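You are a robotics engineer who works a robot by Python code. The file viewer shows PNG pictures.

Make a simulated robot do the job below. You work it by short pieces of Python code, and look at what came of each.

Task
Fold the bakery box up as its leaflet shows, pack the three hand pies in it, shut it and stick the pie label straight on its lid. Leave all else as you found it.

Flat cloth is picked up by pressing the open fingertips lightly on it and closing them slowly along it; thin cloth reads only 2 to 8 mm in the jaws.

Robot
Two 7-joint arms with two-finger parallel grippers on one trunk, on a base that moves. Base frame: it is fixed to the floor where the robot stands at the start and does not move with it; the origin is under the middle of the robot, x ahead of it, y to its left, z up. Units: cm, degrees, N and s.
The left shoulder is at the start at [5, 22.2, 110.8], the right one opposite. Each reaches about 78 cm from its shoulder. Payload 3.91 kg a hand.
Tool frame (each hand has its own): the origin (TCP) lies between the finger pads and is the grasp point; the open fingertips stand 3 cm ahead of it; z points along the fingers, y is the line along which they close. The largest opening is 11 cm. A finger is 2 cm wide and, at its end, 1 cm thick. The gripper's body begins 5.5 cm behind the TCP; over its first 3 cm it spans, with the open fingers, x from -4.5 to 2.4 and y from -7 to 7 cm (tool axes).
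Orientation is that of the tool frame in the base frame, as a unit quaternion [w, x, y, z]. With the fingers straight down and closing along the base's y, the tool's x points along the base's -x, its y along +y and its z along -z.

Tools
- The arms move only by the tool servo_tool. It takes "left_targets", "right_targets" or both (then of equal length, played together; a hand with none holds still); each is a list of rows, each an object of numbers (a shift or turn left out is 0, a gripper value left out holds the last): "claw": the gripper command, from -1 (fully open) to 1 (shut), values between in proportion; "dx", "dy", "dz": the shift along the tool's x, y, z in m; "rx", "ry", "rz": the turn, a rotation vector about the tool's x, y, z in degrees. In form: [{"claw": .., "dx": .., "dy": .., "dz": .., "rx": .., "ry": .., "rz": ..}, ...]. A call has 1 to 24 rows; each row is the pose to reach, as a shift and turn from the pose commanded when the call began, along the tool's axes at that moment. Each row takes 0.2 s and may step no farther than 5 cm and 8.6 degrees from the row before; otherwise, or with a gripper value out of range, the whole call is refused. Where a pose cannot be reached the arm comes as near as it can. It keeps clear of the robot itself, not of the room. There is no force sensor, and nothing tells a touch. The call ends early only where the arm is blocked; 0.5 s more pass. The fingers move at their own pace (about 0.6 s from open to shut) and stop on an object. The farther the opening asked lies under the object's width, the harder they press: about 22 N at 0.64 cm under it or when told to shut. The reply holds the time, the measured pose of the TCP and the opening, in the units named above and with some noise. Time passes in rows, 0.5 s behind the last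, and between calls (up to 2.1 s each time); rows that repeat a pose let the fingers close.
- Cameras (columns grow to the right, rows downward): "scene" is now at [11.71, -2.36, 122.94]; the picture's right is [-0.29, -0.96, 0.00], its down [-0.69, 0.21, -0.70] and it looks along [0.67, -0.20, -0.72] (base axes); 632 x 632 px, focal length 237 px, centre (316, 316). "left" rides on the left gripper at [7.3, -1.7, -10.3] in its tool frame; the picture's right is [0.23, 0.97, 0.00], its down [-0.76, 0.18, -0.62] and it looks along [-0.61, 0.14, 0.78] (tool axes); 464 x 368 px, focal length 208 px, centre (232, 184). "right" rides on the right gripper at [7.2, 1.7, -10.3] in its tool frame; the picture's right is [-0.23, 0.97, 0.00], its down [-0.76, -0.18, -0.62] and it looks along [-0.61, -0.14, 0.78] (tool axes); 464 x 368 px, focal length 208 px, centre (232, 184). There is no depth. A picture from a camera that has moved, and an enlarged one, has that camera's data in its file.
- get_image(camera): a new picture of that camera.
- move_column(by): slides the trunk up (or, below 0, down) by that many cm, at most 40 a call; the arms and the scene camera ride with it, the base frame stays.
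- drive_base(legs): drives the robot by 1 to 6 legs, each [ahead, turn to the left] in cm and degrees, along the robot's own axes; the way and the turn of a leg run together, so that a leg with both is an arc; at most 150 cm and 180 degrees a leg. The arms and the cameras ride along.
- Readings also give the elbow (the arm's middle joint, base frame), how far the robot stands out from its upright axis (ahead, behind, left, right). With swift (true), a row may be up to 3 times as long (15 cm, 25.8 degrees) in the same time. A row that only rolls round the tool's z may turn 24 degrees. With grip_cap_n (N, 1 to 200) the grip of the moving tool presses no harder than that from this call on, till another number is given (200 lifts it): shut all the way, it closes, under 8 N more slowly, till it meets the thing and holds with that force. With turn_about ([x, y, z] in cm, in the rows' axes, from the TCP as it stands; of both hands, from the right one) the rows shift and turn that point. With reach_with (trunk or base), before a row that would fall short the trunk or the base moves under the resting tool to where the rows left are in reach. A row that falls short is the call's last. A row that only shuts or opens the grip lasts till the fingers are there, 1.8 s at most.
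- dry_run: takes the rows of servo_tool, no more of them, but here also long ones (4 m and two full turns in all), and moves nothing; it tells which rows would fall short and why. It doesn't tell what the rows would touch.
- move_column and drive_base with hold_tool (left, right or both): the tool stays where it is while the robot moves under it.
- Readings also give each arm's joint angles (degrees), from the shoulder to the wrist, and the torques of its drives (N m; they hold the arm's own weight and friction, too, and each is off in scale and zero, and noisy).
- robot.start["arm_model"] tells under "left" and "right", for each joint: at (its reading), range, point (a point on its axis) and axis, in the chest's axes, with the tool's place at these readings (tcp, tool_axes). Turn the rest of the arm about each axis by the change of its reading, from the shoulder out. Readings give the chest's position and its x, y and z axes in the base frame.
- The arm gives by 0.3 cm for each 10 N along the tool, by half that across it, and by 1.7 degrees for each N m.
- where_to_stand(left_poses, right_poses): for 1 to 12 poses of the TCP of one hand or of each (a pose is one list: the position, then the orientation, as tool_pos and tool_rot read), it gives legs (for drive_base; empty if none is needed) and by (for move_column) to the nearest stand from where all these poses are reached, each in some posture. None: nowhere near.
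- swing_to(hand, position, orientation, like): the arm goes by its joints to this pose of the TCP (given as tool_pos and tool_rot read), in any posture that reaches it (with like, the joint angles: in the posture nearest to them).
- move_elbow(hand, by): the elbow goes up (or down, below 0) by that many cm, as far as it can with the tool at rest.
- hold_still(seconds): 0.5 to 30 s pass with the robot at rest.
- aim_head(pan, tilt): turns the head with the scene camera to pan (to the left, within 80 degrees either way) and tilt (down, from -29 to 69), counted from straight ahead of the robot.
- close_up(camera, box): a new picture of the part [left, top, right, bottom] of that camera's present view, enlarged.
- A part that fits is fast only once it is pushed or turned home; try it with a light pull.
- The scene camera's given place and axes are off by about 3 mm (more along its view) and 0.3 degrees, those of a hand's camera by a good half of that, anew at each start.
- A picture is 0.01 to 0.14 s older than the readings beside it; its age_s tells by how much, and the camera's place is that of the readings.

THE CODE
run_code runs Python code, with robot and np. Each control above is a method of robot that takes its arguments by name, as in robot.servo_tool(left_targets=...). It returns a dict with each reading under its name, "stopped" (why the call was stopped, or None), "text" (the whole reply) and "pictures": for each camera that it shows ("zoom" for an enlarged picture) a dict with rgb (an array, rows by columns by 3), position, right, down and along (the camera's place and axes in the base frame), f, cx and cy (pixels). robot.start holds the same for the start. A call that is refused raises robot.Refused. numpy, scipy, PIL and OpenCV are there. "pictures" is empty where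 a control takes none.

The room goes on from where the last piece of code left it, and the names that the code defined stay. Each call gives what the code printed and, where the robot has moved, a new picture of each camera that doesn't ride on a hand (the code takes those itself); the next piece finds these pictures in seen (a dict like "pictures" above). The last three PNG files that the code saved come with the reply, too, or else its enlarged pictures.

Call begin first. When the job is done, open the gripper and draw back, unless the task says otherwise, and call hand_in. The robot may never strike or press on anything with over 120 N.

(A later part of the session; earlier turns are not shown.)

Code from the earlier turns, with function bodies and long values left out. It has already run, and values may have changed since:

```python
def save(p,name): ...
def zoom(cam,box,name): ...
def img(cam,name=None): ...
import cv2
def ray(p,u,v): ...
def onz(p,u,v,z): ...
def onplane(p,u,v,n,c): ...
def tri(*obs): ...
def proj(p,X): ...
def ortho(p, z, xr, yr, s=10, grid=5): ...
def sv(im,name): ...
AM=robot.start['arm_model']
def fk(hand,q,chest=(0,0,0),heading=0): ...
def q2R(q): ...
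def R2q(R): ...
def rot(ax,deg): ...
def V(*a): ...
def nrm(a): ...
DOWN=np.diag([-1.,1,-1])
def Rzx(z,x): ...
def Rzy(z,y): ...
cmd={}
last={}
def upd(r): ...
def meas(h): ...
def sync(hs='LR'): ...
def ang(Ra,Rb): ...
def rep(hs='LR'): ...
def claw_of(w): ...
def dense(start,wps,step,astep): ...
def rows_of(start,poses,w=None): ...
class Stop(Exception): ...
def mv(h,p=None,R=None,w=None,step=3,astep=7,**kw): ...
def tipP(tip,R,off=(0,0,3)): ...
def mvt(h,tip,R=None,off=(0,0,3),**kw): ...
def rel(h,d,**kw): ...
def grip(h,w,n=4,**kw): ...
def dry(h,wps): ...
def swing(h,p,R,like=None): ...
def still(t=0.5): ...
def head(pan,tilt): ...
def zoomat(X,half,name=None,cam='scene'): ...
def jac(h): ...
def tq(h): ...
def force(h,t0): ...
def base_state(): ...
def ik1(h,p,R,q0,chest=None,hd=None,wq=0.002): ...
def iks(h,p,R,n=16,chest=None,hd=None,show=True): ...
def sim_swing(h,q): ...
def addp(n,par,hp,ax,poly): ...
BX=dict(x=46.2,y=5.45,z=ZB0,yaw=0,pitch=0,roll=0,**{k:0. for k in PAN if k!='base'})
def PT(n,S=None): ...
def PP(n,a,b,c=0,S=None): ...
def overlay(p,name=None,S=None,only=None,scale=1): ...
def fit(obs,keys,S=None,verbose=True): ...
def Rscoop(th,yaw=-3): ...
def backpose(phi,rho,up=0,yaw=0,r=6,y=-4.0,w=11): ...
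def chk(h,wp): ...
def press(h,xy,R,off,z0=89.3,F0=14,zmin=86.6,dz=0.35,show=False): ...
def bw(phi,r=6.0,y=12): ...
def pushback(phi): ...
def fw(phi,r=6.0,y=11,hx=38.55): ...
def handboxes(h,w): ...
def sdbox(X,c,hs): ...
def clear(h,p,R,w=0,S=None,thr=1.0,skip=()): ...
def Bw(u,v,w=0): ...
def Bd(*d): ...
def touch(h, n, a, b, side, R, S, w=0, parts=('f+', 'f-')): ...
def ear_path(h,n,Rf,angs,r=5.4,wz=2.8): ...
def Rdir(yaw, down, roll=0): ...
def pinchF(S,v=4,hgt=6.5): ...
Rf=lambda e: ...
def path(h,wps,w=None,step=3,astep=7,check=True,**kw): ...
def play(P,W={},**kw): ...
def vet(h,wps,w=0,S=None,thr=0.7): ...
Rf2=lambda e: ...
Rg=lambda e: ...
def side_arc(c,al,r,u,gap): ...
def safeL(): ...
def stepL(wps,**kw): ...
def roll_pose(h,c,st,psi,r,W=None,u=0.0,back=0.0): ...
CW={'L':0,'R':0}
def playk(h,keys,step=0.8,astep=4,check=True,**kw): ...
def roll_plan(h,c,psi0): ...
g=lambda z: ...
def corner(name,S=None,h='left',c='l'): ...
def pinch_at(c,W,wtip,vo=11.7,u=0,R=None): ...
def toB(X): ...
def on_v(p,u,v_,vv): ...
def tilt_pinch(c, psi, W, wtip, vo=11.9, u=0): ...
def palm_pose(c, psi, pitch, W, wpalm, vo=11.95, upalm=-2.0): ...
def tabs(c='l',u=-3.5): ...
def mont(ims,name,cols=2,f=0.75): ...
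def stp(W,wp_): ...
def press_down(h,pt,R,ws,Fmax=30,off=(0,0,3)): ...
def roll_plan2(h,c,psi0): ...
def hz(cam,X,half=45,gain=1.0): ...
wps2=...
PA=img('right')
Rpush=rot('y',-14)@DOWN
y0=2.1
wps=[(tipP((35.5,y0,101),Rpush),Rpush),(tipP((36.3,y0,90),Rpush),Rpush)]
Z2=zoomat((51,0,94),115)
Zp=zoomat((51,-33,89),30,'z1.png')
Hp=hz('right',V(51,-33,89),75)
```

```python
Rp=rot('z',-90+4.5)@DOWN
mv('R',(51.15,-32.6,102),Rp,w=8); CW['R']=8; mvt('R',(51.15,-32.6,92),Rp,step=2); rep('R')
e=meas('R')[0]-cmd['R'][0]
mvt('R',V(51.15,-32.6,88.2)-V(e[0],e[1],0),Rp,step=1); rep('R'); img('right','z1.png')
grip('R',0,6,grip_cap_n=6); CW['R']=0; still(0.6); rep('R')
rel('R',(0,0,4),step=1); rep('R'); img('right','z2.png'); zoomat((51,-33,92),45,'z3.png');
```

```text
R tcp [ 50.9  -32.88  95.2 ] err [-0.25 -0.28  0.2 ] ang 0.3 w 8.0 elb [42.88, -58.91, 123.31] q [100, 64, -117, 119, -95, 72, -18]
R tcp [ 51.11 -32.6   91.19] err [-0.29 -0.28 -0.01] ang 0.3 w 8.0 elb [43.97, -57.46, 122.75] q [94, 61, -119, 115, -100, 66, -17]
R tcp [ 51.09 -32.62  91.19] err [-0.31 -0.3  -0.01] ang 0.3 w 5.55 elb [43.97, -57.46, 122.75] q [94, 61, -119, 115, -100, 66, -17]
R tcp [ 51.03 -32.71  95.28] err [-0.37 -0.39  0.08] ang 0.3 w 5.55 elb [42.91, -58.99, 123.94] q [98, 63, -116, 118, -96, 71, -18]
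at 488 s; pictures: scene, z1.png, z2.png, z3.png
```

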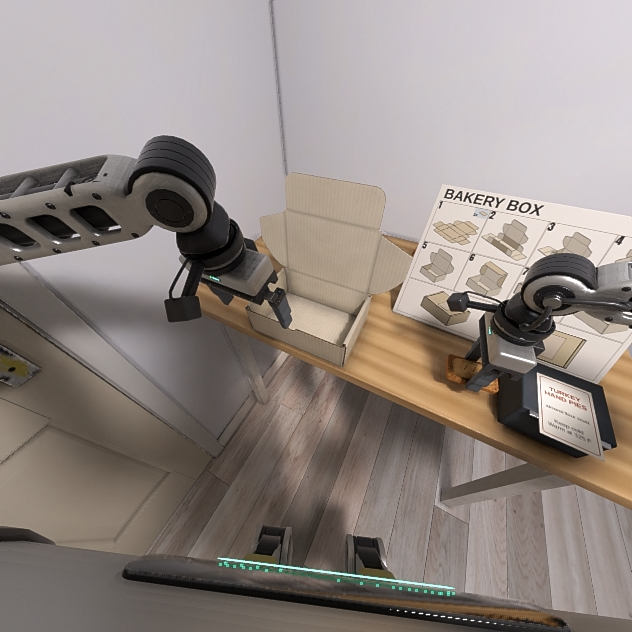

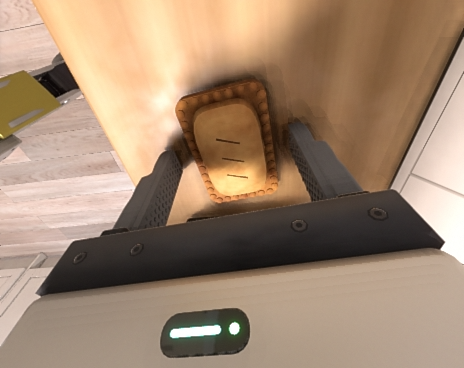

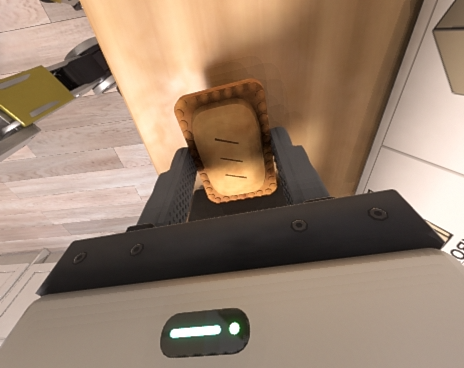

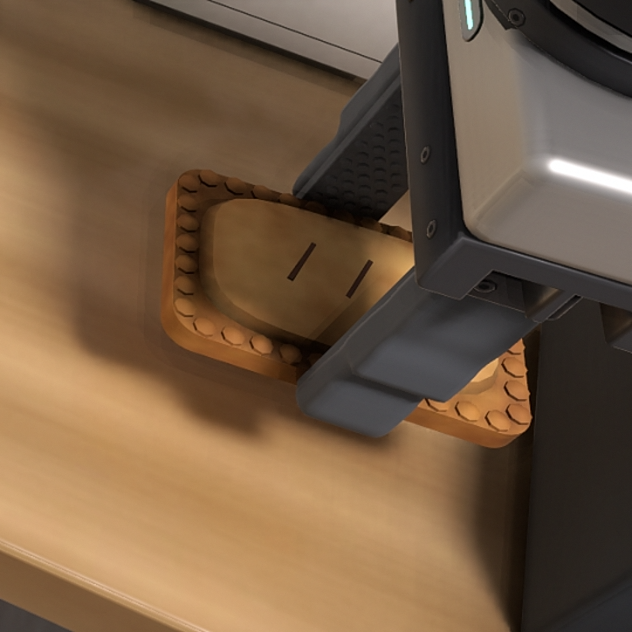

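```python
def rebase(h):
    # in free air: take the measured pose as the commanded one (position only)
    cmd[h]=(meas(h)[0],cmd[h][1])
mv('L',(42,20,108),DOWN,w=0); CW['L']=0; safeL()
mv('R',(50,-28,104),Rp); rebase('R')
path('R',[((48,-14,104),rot('z',-45)@DOWN),((50.5,2.4,103),DOWN),((51.8,2.4,96),DOWN)]); rebase('R'); rep('R')
mvt('R',(51.8,2.4,89.6),DOWN,step=1.5); rebase('R'); t=tq('R')
for z in (89.0,88.7,88.5,88.35):
    mvt('R',(51.8,2.4,z),DOWN); F=force('R',t); print(z,meas('R')[0],F)
    if F[2]<-2.5: break
grip('R',7.0); CW['R']=7; mvt('R',(51.8,2.4,99),DOWN,step=2); img('right','z1.png')
mv('R',(46,-12,108),DOWN); zoomat((51,2,92),80,'z2.png');
```

```text
R tcp [51.75  2.53 96.03] err [0. 0. 0.] ang 0.2 w 5.55 elb [44.83, -24.51, 121.19] q [87, -6, -103, 53, -84, 78, -100]
89.0 [51.98  2.37 91.97] [-0.32 -1.71  1.41]
88.7 [51.97  2.42 91.61] [-0.28 -0.15  0.51]
88.5 [51.92  2.45 91.42] [ 0.24  0.82 -3.02]
at 502 s; pictures: scene, z1.png, z2.png
```

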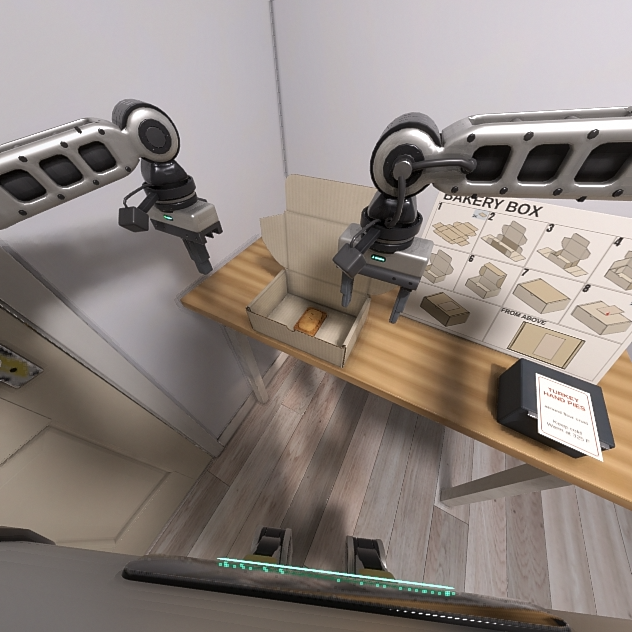

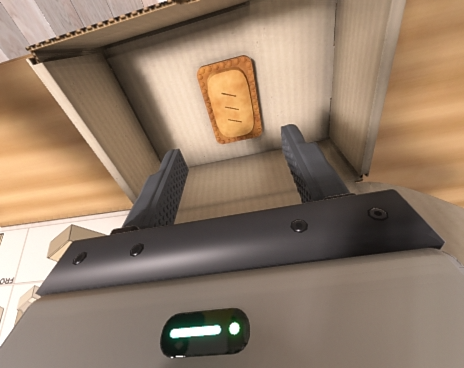

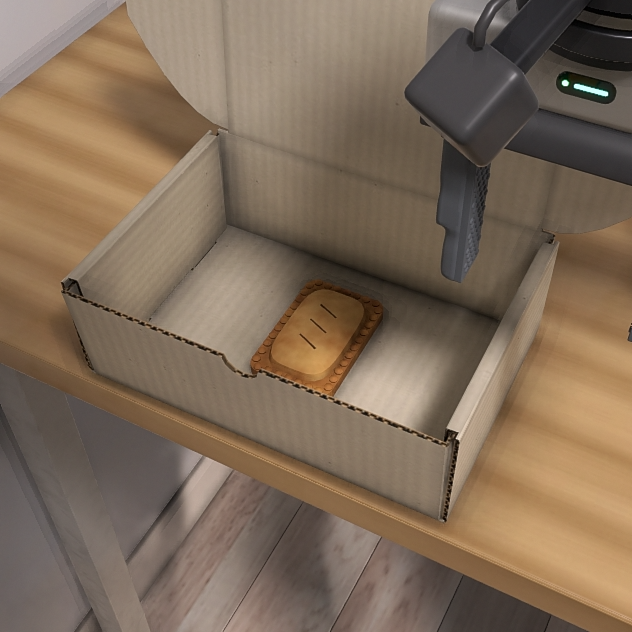

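```python
def RB(x,y,z):
    c,hd=base_state(); return V(c[0],c[1],0)+rot('z',hd)@V(x,y,z)
c,hd=base_state(); Rh=rot('z',hd)@DOWN
mv('L',RB(44,22,112),DOWN); mv('L',RB(38,14,113),Rh); safeL()
mv('R',RB(38,-14,113),Rh); rep(); print(last['stands out'])
r=upd(robot.drive_base(legs=[[0,-82]])); sync(); print(r['stopped'],r['robot x, y, heading'],r['stands out'])
head(0,40); Pa=img('scene','z1.png'); head(-50,40); Pb=img('scene','z2.png'); head(40,40); Pc=img('scene')
ims=[ortho(p,0,(-80,130),(-220,10),3,20) for p in (Pa,Pb,Pc)]
sv(ims[0],'z3.png')
```

```text
L tcp [ 36.66   5.85 112.84] err [-0.08  0.14 -0.16] ang 0.3 w 0.0 elb [17.73, 26.45, 125.83] q [97, 42, -80, 114, 101, -101, 74]
R tcp [ 47.34 -20.13 112.85] err [ 0.23  0.18 -0.15] ang 0.5 w 7.03 elb [46.77, -48.96, 129.87] q [108, 42, -93, 113, -74, 93, -109]
[42.8, 29.3, 46.8, 46.5]
None [6.47, -21.57, -60.7] [42.8, 29.3, 46.8, 46.5]
at 514 s; pictures: scene, z1.png, z2.png, z3.png
```

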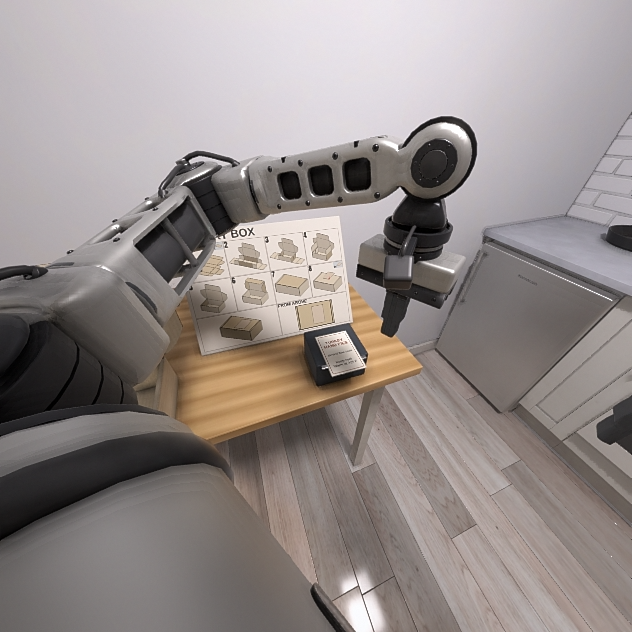

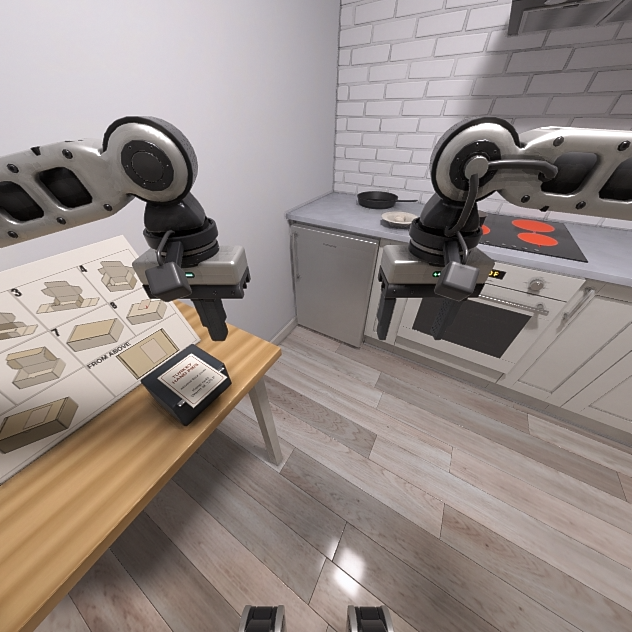

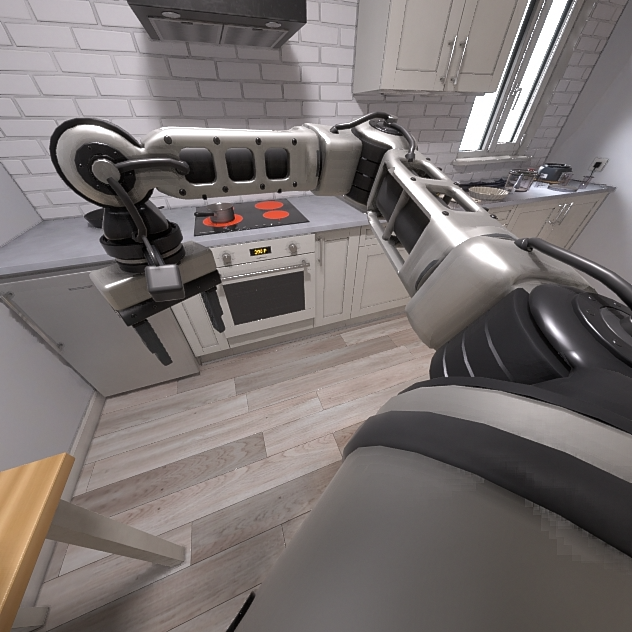

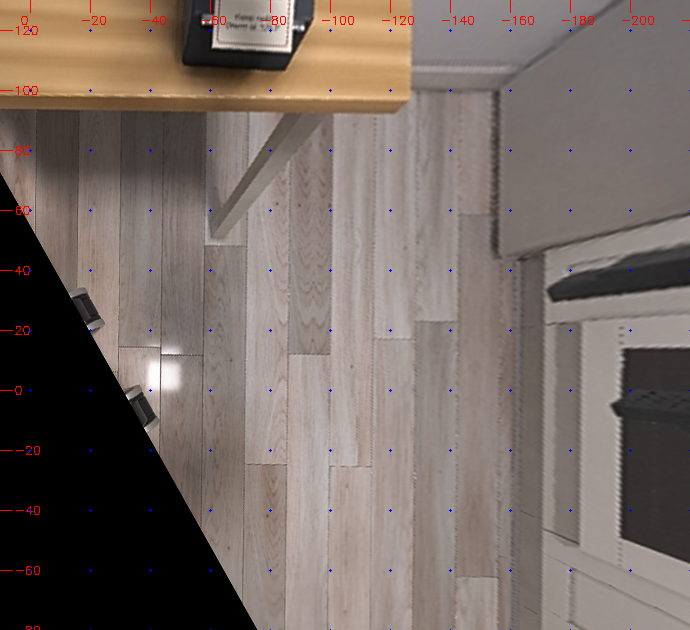

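```python
head(0,40)
c,hd=base_state()
for roll in (0,180):
    R=Rdir(hd,55,roll); print('roll',roll)
    for q5 in (-150,-20,0,20,150):
        for q7 in (-150,-90,0,90,150):
            q,e,pts=ik1('R',RB(44,-22,104),R,np.array([35,8,0,85,q5,(-70 if abs(q5)<90 else 70),q7],float),wq=0.01)
            if e<0.3 and abs(q[2])<35: print(q5,q7,q.round(0),round(e,2))
```

```text
roll 0
-150 -150 [  24.   26.  -14.  130. -157.  110. -151.] 0.02
-150 -90 [  31.   42.  -28.  130. -145.  101. -135.] 0.02
-20 -150 [  22.  -21.   11.  130.  -19. -112.  -23.] 0.05
-20 -90 [  22.  -21.   11.  130.  -19. -112.  -23.] 0.03
-20 0 [  21.   16.   -9.  130.   15. -113.   19.] 0.1
-20 90 [  26.   33.  -20.  130.   28. -107.   36.] 0.03
-20 150 [ 35.  47. -33. 130.  38. -98.  50.] 0.05
0 -150 [  22.  -21.   11.  130.  -19. -112.  -23.] 0.05
0 -90 [  22.  -21.   11.  130.  -19. -112.  -23.] 0.03
0 0 [  22.   17.   -9.  130.   15. -113.   19.] 0.07
0 90 [  28.   37.  -23.  130.   32. -104.   41.] 0.02
20 -150 [  22.  -21.   11.  130.  -19. -112.  -23.] 0.06
20 -90 [  22.  -21.   11.  130.  -19. -112.  -23.] 0.03
20 0 [  22.   17.   -9.  130.   16. -113.   20.] 0.05
20 90 [  30.   41.  -26.  130.   34. -102.   44.] 0.02
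150 90 [ 22. -21.  11. 130. 161. 112. 157.] 0.03
150 150 [ 22. -20.  10. 130. 161. 112. 158.] 0.02
roll 180
-150 -150 [  22.   19.  -10.  130. -162.  112.   22.] 0.14
-150 -90 [  22.   20.  -11.  130. -162.  112.   22.] 0.09
-150 0 [  22.   20.  -11.  130. -162.  112.   23.] 0.03
-150 90 [  31.   42.  -28.  130. -145.  101.   45.] 0.02
-20 -150 [  22.   17.   -9.  130.   15. -113. -160.] 0.05
-20 -90 [  26.   33.  -20.  130.   28. -107. -144.] 0.03
-20 90 [  22.  -21.   11.  130.  -19. -112.  157.] 0.03
-20 150 [  22.  -17.    9.  130.  -16. -113.  161.] 0.02
0 -150 [  22.   18.  -10.  130.   16. -113. -160.] 0.02
0 -90 [  28.   37.  -23.  130.   32. -104. -139.] 0.02
0 90 [  22.  -21.   11.  130.  -19. -112.  157.] 0.03
0 150 [  21.  -17.    8.  130.  -16. -113.  161.] 0.04
20 -150 [  23.   23.  -13.  130.   20. -111. -154.] 0.02
20 -90 [  30.   41.  -26.  130.   34. -102. -136.] 0.02
20 0 [  22.  -21.   11.  130.  -19. -112.  157.] 0.07
20 90 [  22.  -21.   11.  130.  -19. -112.  157.] 0.03
20 150 [  21.  -17.    8.  130.  -15. -113.  162.] 0.07
150 -150 [ 22. -21.  11. 130. 161. 112. -23.] 0.05
150 -90 [ 22. -21.  11. 130. 161. 112. -23.] 0.03
150 0 [ 22. -20.  10. 130. 162. 112. -21.] 0.03
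150 90 [ 22. -19.   9. 130. 162. 112. -21.] 0.1
150 150 [ 22. -19.   9. 130. 162. 112. -21.] 0.14
at 515 s; pictures: scene
```

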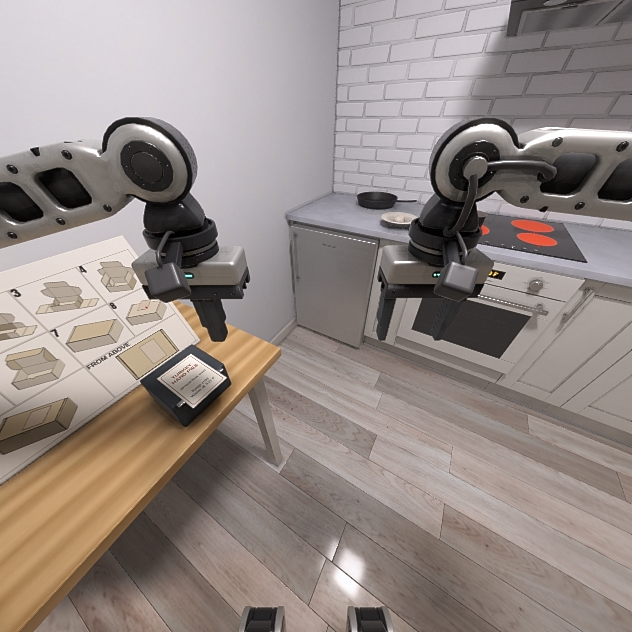

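```python
Rh=rot('z',hd)@DOWN
mv('L',RB(36,20,116),Rh); rep('L')
mv('R',RB(42,-26,112),Rh); rep('R')
Rt=Rdir(hd+10,55,0); pt=RB(48,-14,103)
q,e,pts=ik1('R',pt,Rt,np.array([25,0,5,115,0,-100,0.])); print(q,e,pts[3]); sim_swing('R',q); print(RB(0,0,0))
```

```text
L tcp [ 41.58 -43.06 116.19] err [-0.1  -0.13  0.19] ang 0.1 w 0.0 elb [57.59, -20.55, 127.31] q [102, 53, -78, 118, 107, -105, 68]
R tcp [  4.43 -70.73 111.81] err [-0.15  0.05 -0.19] ang 0.2 w 7.03 elb [-23.1, -63.08, 127.32] q [106, 58, -94, 107, -79, 96, -131]
[  23.82   -6.02   -9.24  119.04   -2.   -108.48   -0.89] 0.0002299256557840231 [ -0.62 -47.03  96.61]
  tcp [  4. -71. 112.] z [-0.  0. -1.] elb [-23. -63. 127.]
  tcp [ 25. -59. 117.] z [ 0.7  0.4 -0.6] elb [-17. -66. 123.]
  tcp [ 32. -54. 132.] z [0.9 0.4 0.2] elb [-11. -66. 116.]
  tcp [ 30. -65. 139.] z [ 0.7 -0.3  0.6] elb [ -6. -62. 108.]
  tcp [ 24. -77. 125.] z [ 0.5 -0.9  0. ] elb [ -3. -56. 101.]
  tcp [ 18. -70. 103.] z [ 0.4 -0.4 -0.8] elb [ -1. -47.  97.]
[  6.57 -21.49   0.  ]
at 518 s; pictures: scene
```

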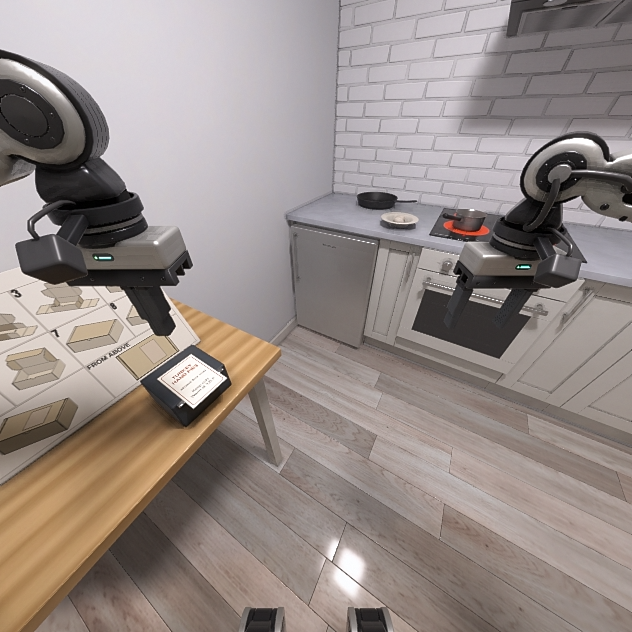

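```python
try:
    swing('R',pt,Rt,q)
except robot.Refused as ex: print('refused',ex)
rep(); print(last['stands out'])
```

```text
L tcp [ 41.57 -43.06 116.14] err [-0.11 -0.13  0.14] ang 0.2 w 0.0 elb [57.25, -20.54, 127.34] q [102, 53, -79, 118, 107, -105, 68]
R tcp [ 17.83 -70.21 103.15] err [-0.06 -0.02  0.15] ang 0.0 w 7.03 elb [-15.78, -61.65, 107.79] q [49, 38, -50, 119, 38, -92, 48]
[51.3, 29.3, 51.1, 46.4]
at 523 s; pictures: scene
```

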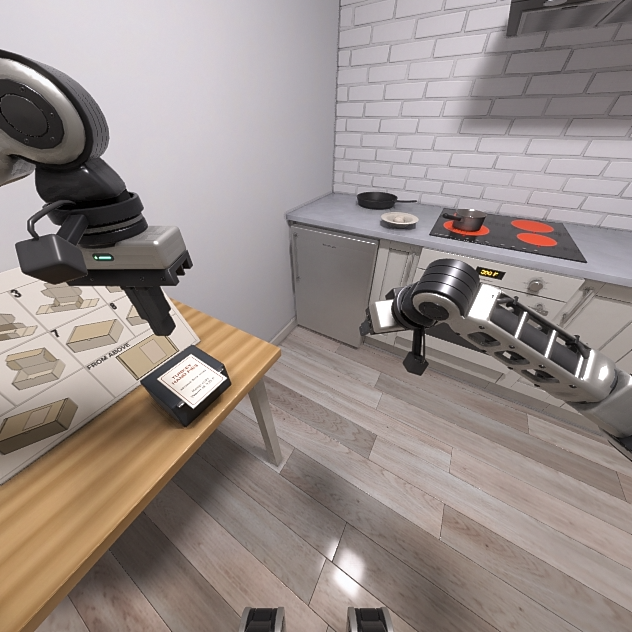

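```python
upd(robot.move_elbow(hand='right',by=-14)); rep('R'); print(last['stands out'])
mv('R',RB(46,-8,104),Rdir(hd+15,50,0)); rep('R'); print(last['stands out'])
```

```text
R tcp [ 17.81 -70.21 103.14] err [-0.08 -0.02  0.14] ang 0.2 w 7.03 elb [-5.39, -51.15, 97.11] q [27, 6, -17, 119, 10, -108, 13]
[51.3, 29.3, 51.1, 30.5]
R tcp [ 22.44 -65.36 104.09] err [0.17 0.06 0.09] ang 0.3 w 7.03 elb [-3.45, -49.3, 96.76] q [26, 2, -26, 122, 5, -105, 16]
[49.9, 29.3, 51.1, 29.3]
at 525 s; pictures: scene
```

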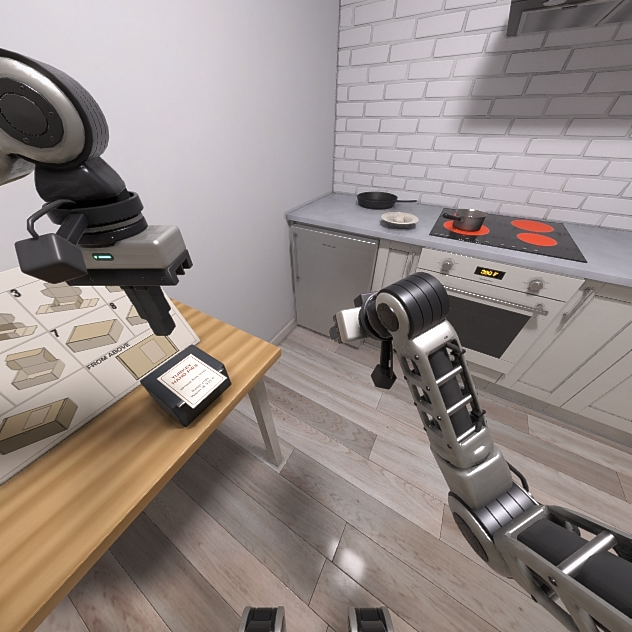

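```python
def drive(legs,**kw):
    r=upd(robot.drive_base(legs=legs,**kw)); sync(); c,hd=base_state(); print(r['stopped'],'at',c,'hd %.1f'%hd,r['stands out'])
    if r['stopped']: raise Stop(r['stopped'])
c,hd=base_state(); drive([[0,-80-hd],[52,0]])
drive([[23,40]]); head(25,45); img('scene','z1.png')
```

```text
None at [ 15.08 -72.3  122.81] hd -80.5 [49.9, 29.3, 51.1, 29.3]
None at [ 26.36 -91.89 122.75] hd -39.7 [49.9, 29.3, 51.2, 29.3]
at 533 s; pictures: scene, z1.png
```

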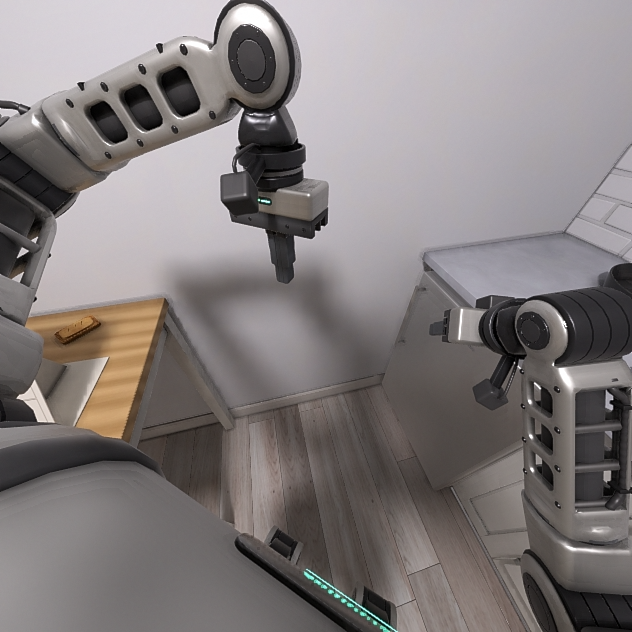

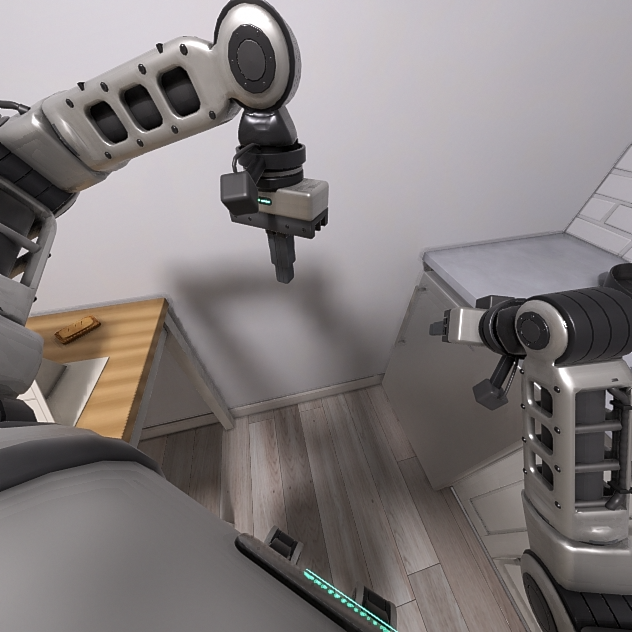

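```python
import inspect
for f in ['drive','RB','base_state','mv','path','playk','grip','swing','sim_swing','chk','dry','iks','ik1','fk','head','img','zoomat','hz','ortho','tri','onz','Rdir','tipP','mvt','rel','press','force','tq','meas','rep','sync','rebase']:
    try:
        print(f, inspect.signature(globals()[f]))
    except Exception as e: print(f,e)
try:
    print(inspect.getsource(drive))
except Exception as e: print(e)
print(base_state())
p=img('scene','s')
```

```text
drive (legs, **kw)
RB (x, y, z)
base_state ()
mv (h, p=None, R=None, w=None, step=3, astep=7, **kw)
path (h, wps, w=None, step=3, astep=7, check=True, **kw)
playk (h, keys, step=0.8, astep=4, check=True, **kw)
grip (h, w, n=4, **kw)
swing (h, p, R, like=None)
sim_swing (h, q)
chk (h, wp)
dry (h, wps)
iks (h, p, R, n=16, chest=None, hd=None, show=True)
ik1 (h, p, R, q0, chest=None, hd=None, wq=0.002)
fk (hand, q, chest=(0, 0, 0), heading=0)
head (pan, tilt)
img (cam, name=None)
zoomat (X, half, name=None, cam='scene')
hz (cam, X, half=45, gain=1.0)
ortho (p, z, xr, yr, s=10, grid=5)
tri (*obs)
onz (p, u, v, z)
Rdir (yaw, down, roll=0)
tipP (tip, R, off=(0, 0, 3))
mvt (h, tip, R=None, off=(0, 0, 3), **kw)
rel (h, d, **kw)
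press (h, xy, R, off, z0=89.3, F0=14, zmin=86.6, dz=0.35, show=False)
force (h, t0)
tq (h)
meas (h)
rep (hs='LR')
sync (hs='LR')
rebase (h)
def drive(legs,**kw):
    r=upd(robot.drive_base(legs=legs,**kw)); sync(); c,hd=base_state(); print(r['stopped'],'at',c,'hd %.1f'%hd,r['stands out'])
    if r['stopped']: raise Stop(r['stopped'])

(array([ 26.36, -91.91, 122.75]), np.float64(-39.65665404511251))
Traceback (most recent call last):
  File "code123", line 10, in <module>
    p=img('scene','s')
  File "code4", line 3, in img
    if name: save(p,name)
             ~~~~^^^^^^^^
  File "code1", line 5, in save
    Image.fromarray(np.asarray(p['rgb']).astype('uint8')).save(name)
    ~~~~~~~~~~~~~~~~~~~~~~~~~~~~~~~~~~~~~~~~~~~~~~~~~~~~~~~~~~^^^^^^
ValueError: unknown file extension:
at 533 s; pictures: none, as the robot has not moved
```

```python
p=img('scene','s.png')
```

```text
at 533 s; pictures: s.png
```

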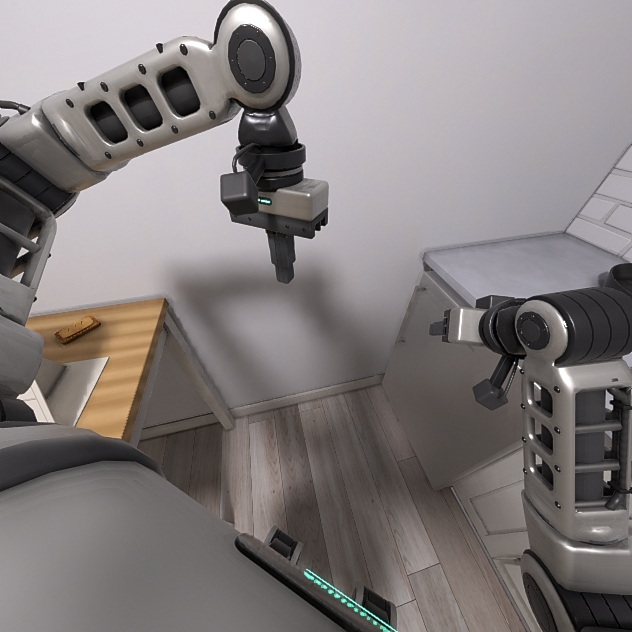

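```python
drive([[22,40]])
head(35,50)
rep()
```

```text
None at [ 46.63 -99.12 122.68] hd 0.2 [49.9, 29.3, 51.2, 29.3]
L tcp [ 82.5  -79.23 116.27] err [0.   0.   0.04] ang 0.1 w 0.0 elb [70.53, -54.2, 126.85] q [102, 53, -78, 118, 107, -105, 68]
R tcp [  92.91 -106.75  104.18] err [ 0.01 -0.01  0.  ] ang 0.1 w 7.03 elb [66.24, -121.44, 96.61] q [26, 2, -26, 122, 5, -106, 16]
at 537 s; pictures: scene
```

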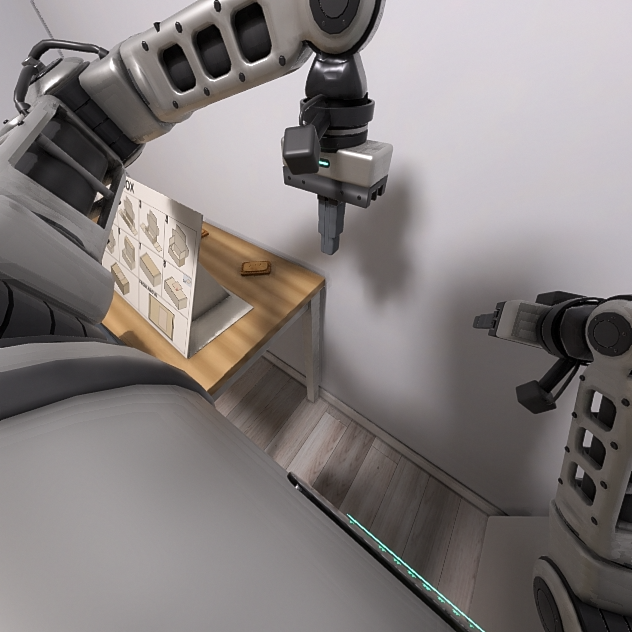

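```python
drive([[0,25]])
img('scene','a.png')
drive([[0,25]])
head(10,50)
rep()
```

```text
None at [ 46.66 -99.16 122.68] hd 25.2 [49.9, 29.3, 51.1, 29.3]
None at [ 46.63 -99.13 122.68] hd 50.1 [49.9, 29.3, 51.1, 29.3]
L tcp [ 54.72 -58.73 116.17] err [ 0.   -0.01  0.  ] ang 0.2 w 0.0 elb [27.7, -52.03, 126.97] q [102, 53, -78, 118, 107, -105, 68]
R tcp [ 82.28 -68.7  104.06] err [ 0.    0.   -0.02] ang 0.0 w 7.03 elb [76.56, -98.89, 96.8] q [26, 2, -26, 122, 5, -106, 16]
at 542 s; pictures: scene, a.png
```

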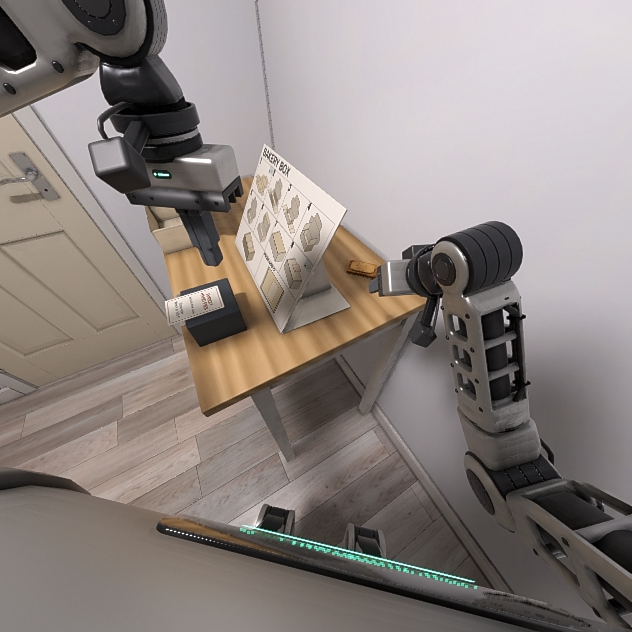

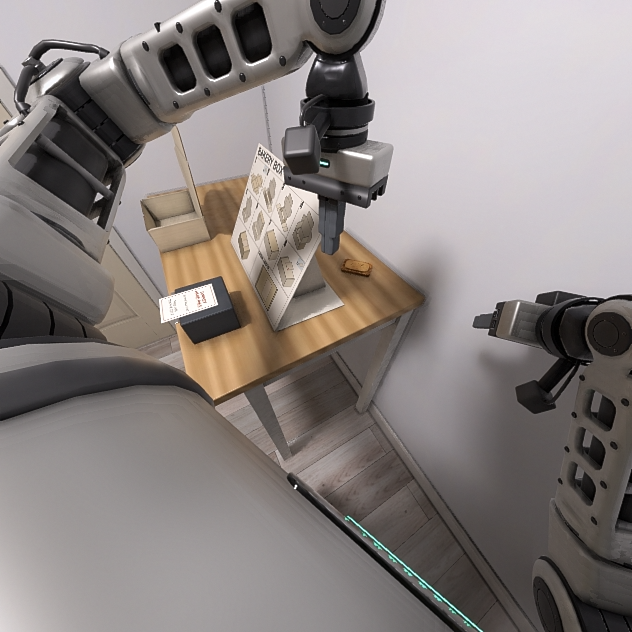

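```python
drive([[12,0]])
rep()
pr=img('right','r.png')
head(0,60)
```

```text
stopped in leg 1: the robot was blocked (the scanner: something stands in the base's way); the commanded pose is now the measured one at [ 50.29 -94.92 122.66] hd 50.1 [49.9, 29.3, 51.1, 29.3]
Traceback (most recent call last):
  File "code128", line 1, in <module>
    drive([[12,0]])
    ~~~~~^^^^^^^^^^
  File "code122", line 3, in drive
    if r['stopped']: raise Stop(r['stopped'])
                     ^^^^^^^^^^^^^^^^^^^^^^^^
Stop: stopped in leg 1: the robot was blocked (the scanner: something stands in the base's way); the commanded pose is now the measured one
at 546 s; pictures: scene
```

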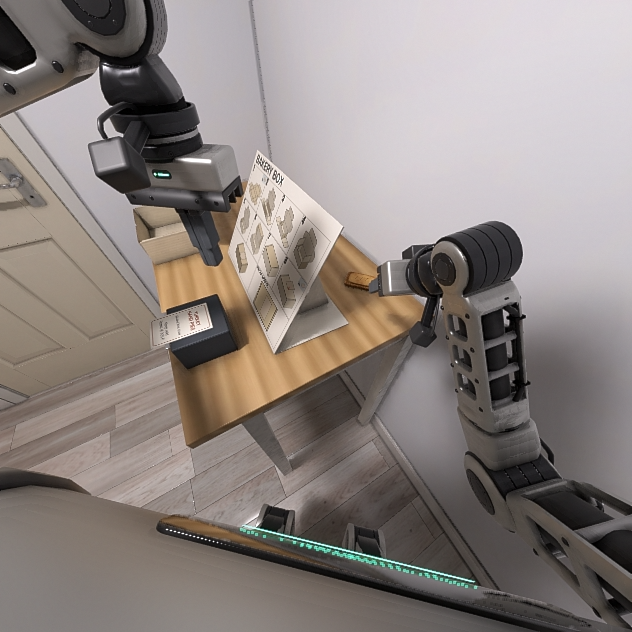

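```python
print(last['text'])
head(30,69); p=img('scene','a.png')
head(-40,69); p2=img('scene','b.png')
head(0,55)
```

```text
time_s: 545.7
left_tool_pos: [58.34, -54.48, 116.16]
left_tool_rot: [-0.001, -0.425, 0.905, -0.001]
left_gripper_width: 0.0
left_joint angles: [101.9, 52.9, -78.4, 118.1, 106.8, -105.0, 68.3]
left_joint torques: [10.03, -0.98, 5.13, -1.85, 0.08, 0.07, -0.06]
left_elbow: [31.41, -47.76, 127.32]
right_tool_pos: [85.88, -64.41, 104.07]
right_tool_rot: [0.289, -0.505, 0.793, 0.183]
right_gripper_width: 7.03
right_joint angles: [26.0, 2.2, -26.0, 122.3, 4.9, -105.5, 15.6]
right_joint torques: [8.92, -2.29, 1.28, 3.86, -0.14, 0.59, 0.0]
right_elbow: [80.38, -94.27, 96.57]
trunk travel left (down, up): [-46.9, 1.3]
robot x, y, heading: [49.96, -94.49, 50.3]
stands out: [49.9, 29.3, 51.1, 29.3]
chest position: [50.29, -94.92, 122.66]
chest axes: [[0.6418, 0.7669, 0.0], [-0.7669, 0.6418, 0.0], [0.0, 0.0, 1.0]]
head pan, tilt: [10.0, 50.1]
stopped in leg 1: the robot was blocked (the scanner: something stands in the base's way); the commanded pose is now the measured one
at 550 s; pictures: scene, a.png, b.png
```

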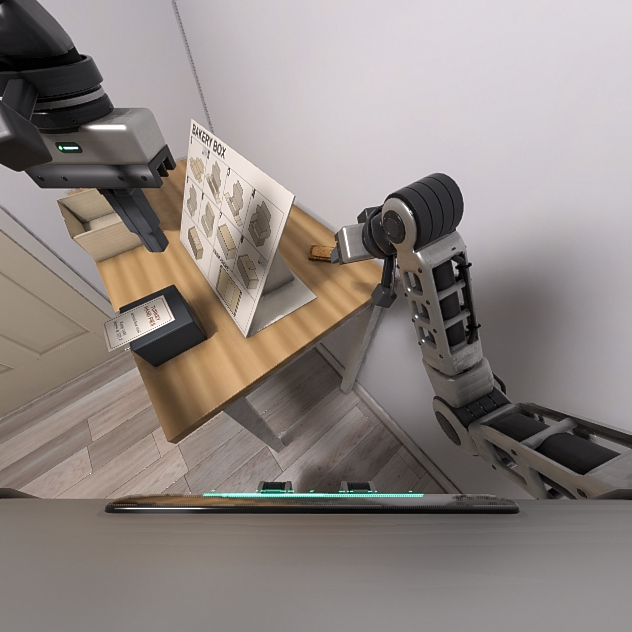

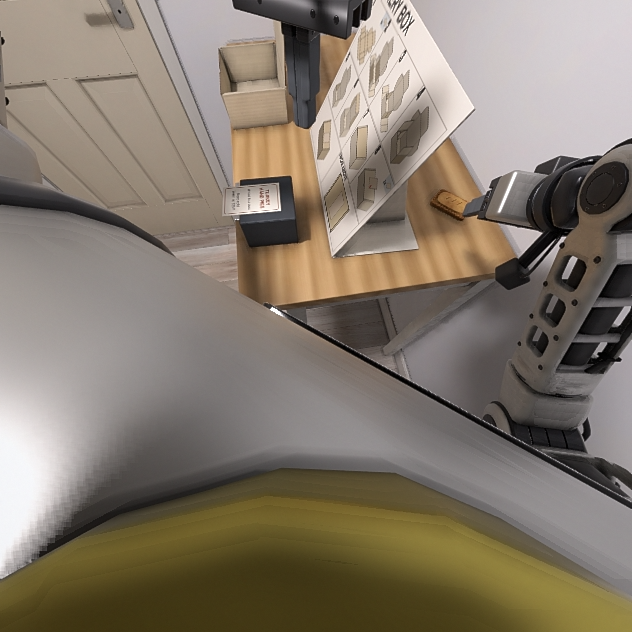

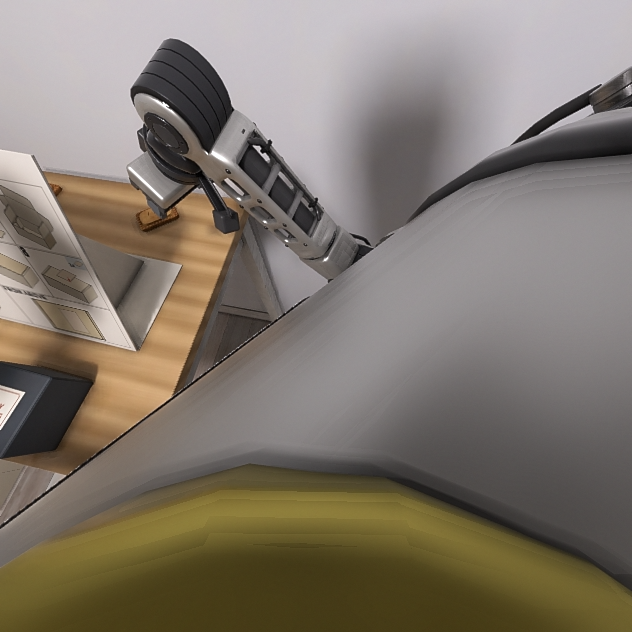

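```python
p=seen['scene']
z=zoom('scene',[210,360,390,480],'a.png')
for uv in [(283,451),(287,444),(276,446),(346,392),(351,388)]: print(uv,onz(p,*uv,0))
print(onz(p,175,440,88),onz(p,168,440,88))
for b,hd in [((56,-96),100),((62,-95),100),((66,-93),100),((66,-93),110),((60,-96),110),((60,-96),120)]:
    ch=V(b[0],b[1],121)
    sh=ch+rot('z',hd)@V(5,-22.2,0)
    print(b,hd,'shoulder',sh.round(0),'d2 %.1f d3 %.1f'%(np.linalg.norm(sh-V(93.5,-17.3,91)),np.linalg.norm(sh-V(93.2,-47,91))))
print(AM['right'])
```

```text
(283, 451) [ 53.09 -66.23   0.  ]
(287, 444) [ 56.39 -65.02   0.  ]
(276, 446) [ 51.68 -62.23   0.  ]
(346, 392) [ 97.02 -65.25   0.  ]
(351, 388) [100.77 -65.44   0.  ]
[ 42.69 -66.18  88.  ] [ 41.76 -65.41  88.  ]
(56, -96) 100 shoulder [ 77. -87. 121.] d2 77.9 d3 52.7
(62, -95) 100 shoulder [ 83. -86. 121.] d2 75.9 d3 50.4
(66, -93) 100 shoulder [ 87. -84. 121.] d2 73.6 d3 48.2
(66, -93) 110 shoulder [ 85. -81. 121.] d2 70.6 d3 45.8
(60, -96) 110 shoulder [ 79. -84. 121.] d2 74.3 d3 49.4
(60, -96) 120 shoulder [ 77. -81. 121.] d2 72.0 d3 47.9
{'at': [-1.55, 116.71, 34.94, 107.0, -52.6, 109.7, -147.45], 'range': [[-66.0, 170.0], [-23.0, 147.0], [-147.0, 147.0], [2.0, 144.0], [-164.0, 164.0], [-115.0, 115.0], [-172.0, 172.0]], 'point': [[5.0, -15.78, 0.0], [5.0, -22.22, 0.0], [5.11, -30.2, 4.01], [7.03, -48.29, 14.35], [14.85, -45.17, 18.6], [30.39, -35.24, 25.19], [30.39, -35.24, 19.69]], 'axis': [[0.0, -1.0, 0.0], [-0.9996, 0.0, 0.0271], [0.0122, -0.8933, 0.4494], [-0.5527, 0.3685, 0.7475], [0.7933, 0.5074, 0.3364], [-0.5385, 0.8426, -0.001], [0.0, -0.0012, -1.0]], 'slides': [False, False, False, False, False, False, False], 'tcp': [30.39, -35.26, 6.19], 'tool_axes': [[-1.0, -0.0006, 0.0], [-0.0006, 1.0, -0.0012], [0.0, -0.0012, -1.0]]}
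at 550 s; pictures: a.png
```

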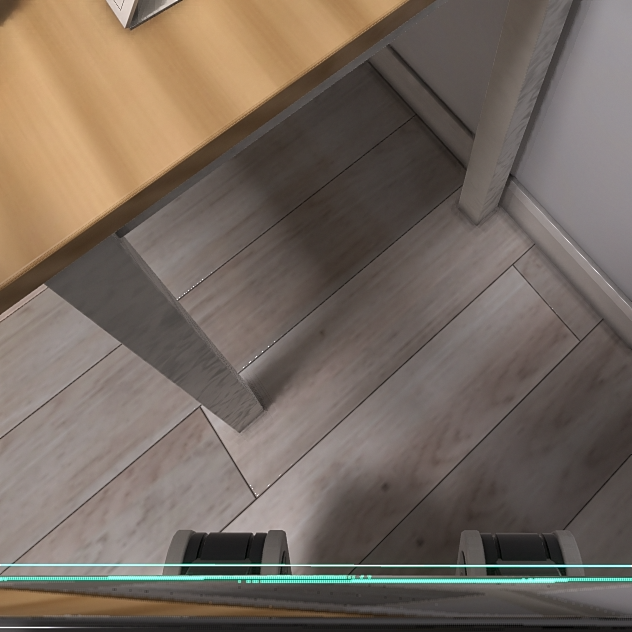

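```python
q0=np.array(last['right_joint angles'])
def tst(b,hd,cz,p,R,q=q0):
    q,e,pts=ik1('R',p,R,q,V(b[0],b[1],cz),hd)
    print(b,hd,cz,q.round(0),'e %.2f'%e,'elb',pts[3].round(0),'wr',pts[5].round(0)); return q
for hd in (105,120,135):
  for dn in (65,75,85):
    R=Rdir(90,dn); print('dn',dn,end=' '); tst((68.5,-93.5),hd,118,tipP(V(93.5,-17.3,88.6),R),R)
print('pie3')
for b,hd in (((68.5,-93.5),90),((68.5,-93.5),120),((68.5,-104),90),((68.5,-104),105),((52,-98),70),((50,-97),60)):
  for dn in (70,90):
    R=Rdir(44,dn); print('dn',dn,end=' '); tst(b,hd,122,tipP(V(93.2,-47,88.3),R),R)
print('raised')
c,hd=base_state()
for z in (104,114,122):
  for dn in (50,30):
    tst(c[:2].round(0),round(hd),c[2].round(0),RB(45,-10,z),Rdir(hd+15,dn))
```

```text
dn 65 (68.5, -93.5) 105 118 [ 63.  23.  -9.  33.  18. -71.   0.] e 0.01 elb [ 93. -55. 107.] wr [ 93. -27. 109.]
dn 75 (68.5, -93.5) 105 118 [ 77.  20.  -8.   8.  13. -68.  -4.] e 1.39 elb [ 91. -53. 114.] wr [ 93. -25. 110.]
dn 85 (68.5, -93.5) 105 118 [ 78.  20.  -8.   8.  12. -72.  -4.] e 3.87 elb [ 91. -53. 114.] wr [ 93. -25. 110.]
dn 65 (68.5, -93.5) 120 118 [ 39.  40.  10.  59.  22. -82.   2.] e 0.00 elb [ 94. -55. 102.] wr [ 93. -27. 109.]
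dn 75 (68.5, -93.5) 120 118 [ 54.  40.   1.  41.  22. -86.  -1.] e 0.00 elb [ 92. -52. 106.] wr [ 93. -23. 110.]
dn 85 (68.5, -93.5) 120 118 [ 76.  38. -10.   8.  20. -80.  -7.] e 0.81 elb [ 89. -49. 114.] wr [ 93. -20. 111.]
dn 65 (68.5, -93.5) 135 118 [ 16.  45.  42.  70.  22. -88.  -3.] e 0.00 elb [ 91. -54.  99.] wr [ 93. -27. 109.]
dn 75 (68.5, -93.5) 135 118 [ 25.  52.  32.  57.  25. -93.  -2.] e 0.00 elb [ 91. -51. 103.] wr [ 93. -23. 110.]
dn 85 (68.5, -93.5) 135 118 [ 43.  58.  12.  35.  28. -93.  -5.] e 0.00 elb [ 90. -48. 108.] wr [ 93. -19. 111.]
pie3
dn 70 (68.5, -93.5) 90 122 [  19.    2.   -7.  105.  -12. -111.   47.] e 0.00 elb [ 92. -77.  95.] wr [ 88. -52. 109.]
dn 90 (68.5, -93.5) 90 122 [  33.   27.  -24.   93.   38. -113.   71.] e 0.00 elb [103. -72. 100.] wr [ 93. -47. 110.]
dn 70 (68.5, -93.5) 120 122 [ -15.   28.   23.  129.   15. -113.   68.] e 0.01 elb [100. -75.  96.] wr [ 88. -52. 109.]
dn 90 (68.5, -93.5) 120 122 [ -15.   40.   28.  117.   47. -113.   74.] e 0.00 elb [105. -72. 100.] wr [ 93. -47. 110.]
dn 70 (68.5, -104) 90 122 [  38.    3.  -10.   76.   -7. -101.   51.] e 0.00 elb [ 92. -79. 100.] wr [ 88. -52. 109.]
dn 90 (68.5, -104) 90 122 [  49.    5.   -4.   57.    7. -106.   47.] e 0.00 elb [ 93. -75. 104.] wr [ 93. -47. 110.]
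dn 70 (68.5, -104) 105 122 [  25.   13.    6.   93.   -7. -107.   48.] e 0.00 elb [ 92. -78.  97.] wr [ 88. -52. 109.]
dn 90 (68.5, -104) 105 122 [  34.   25.    1.   78.   22. -113.   55.] e 0.00 elb [ 97. -74. 101.] wr [ 93. -47. 110.]
dn 70 (52, -98) 70 122 [ 46.   3. -14.  63.   1. -91.  36.] e 0.00 elb [ 83. -80. 103.] wr [ 88. -52. 109.]
dn 90 (52, -98) 70 122 [ 68.   2. -13.  23.  13. -90.  30.] e 0.01 elb [ 85. -74. 112.] wr [ 93. -47. 110.]
dn 70 (50, -97) 60 122 [ 55.  -5. -20.  46.   2. -82.  34.] e 0.00 elb [ 81. -80. 106.] wr [ 88. -52. 109.]
dn 90 (50, -97) 60 122 [ 75.  -8. -25.   8.  22. -77.  27.] e 2.13 elb [ 82. -76. 116.] wr [ 92. -50. 111.]
raised
[ 50. -95.] 50 123.0 [  23.    5.  -23.  126.    8. -106.   14.] e 0.00 elb [ 80. -96.  96.] wr [ 82. -78. 119.]
[ 50. -95.] 50 123.0 [ 10.  11. -25. 132.   0. -78.  16.] e 0.00 elb [  78. -103.   94.] wr [ 80. -82. 114.]
[ 50. -95.] 50 123.0 [  53.   22.  -36.  126.   37. -113.   42.] e 0.00 elb [ 93. -94. 107.] wr [ 82. -78. 129.]
[ 50. -95.] 50 123.0 [  28.    5.  -22.  136.    5. -101.   14.] e 0.00 elb [ 82. -95.  98.] wr [ 80. -82. 124.]
[ 50. -95.] 50 123.0 [  74.   27.  -42.  120.   56. -113.   51.] e 0.00 elb [ 97. -93. 117.] wr [ 82. -78. 137.]
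[ 50. -95.] 50 123.0 [  50.   11.  -25.  133.   19. -113.   28.] e 0.00 elb [ 89. -90. 106.] wr [ 80. -82. 131.]
at 550 s; pictures: none, as the robot has not moved
```

```python
drive([[-4,0]])
c,hd=base_state()
wR=[(RB(45,-8,112),Rdir(hd+15,32)),(RB(45,-8,121),Rdir(hd+15,18))]
chk('R',wR)
wL=[(RB(38,20,121),cmd['L'][1])]
chk('L',wL)
```

```text
None at [ 47.68 -98.   122.72] hd 50.1 [49.8, 29.3, 51.1, 29.3]
every row is in reach
[  27.    3.  -26.  134.    1. -100.   16.] 0.0 elb [ 78. -97.  97.] wrist [ 76. -83. 122.] cam [ 76. -79. 111.]
[  36.    1.  -25.  138.   -0. -100.   16.] 0.0 elb [ 80. -94. 100.] wrist [ 75. -85. 127.] cam [ 76. -79. 117.]
every row is in reach
[ 107.   49.  -76.  109.  110. -111.   65.] 0.0 elb [ 30. -51. 129.] wrist [ 57. -56. 140.] cam [ 53. -63. 131.]
at 551 s; pictures: scene
```

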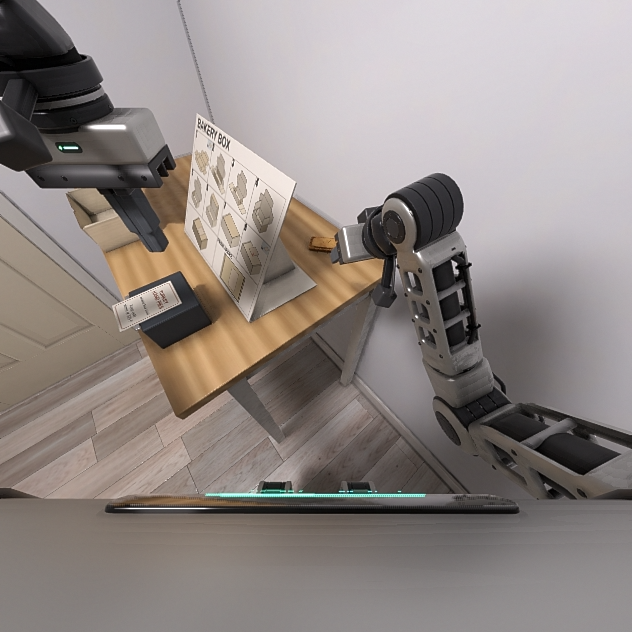

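```python
path('R',wR); rep('R')
img('scene','a.png')
drive([[0,45]]); rep()
head(0,45)
```

```text
R tcp [ 82.81 -68.38 121.07] err [0.11 0.24 0.07] ang 0.3 w 7.03 elb [79.82, -93.33, 100.04] q [36, 1, -25, 137, 0, -100, 16]
None at [ 47.69 -97.97 122.71] hd 95.6 [49.4, 29.3, 51.1, 29.3]
L tcp [ 24.45 -64.05 116.16] err [0. 0. 0.] ang 0.0 w 0.0 elb [0.71, -78.19, 127.17] q [102, 53, -78, 118, 107, -105, 68]
R tcp [ 51.21 -52.15 121.12] err [0. 0. 0.] ang 0.0 w 7.03 elb [67.17, -72.1, 99.81] q [36, 1, -25, 137, 0, -99, 16]
at 557 s; pictures: scene, a.png
```

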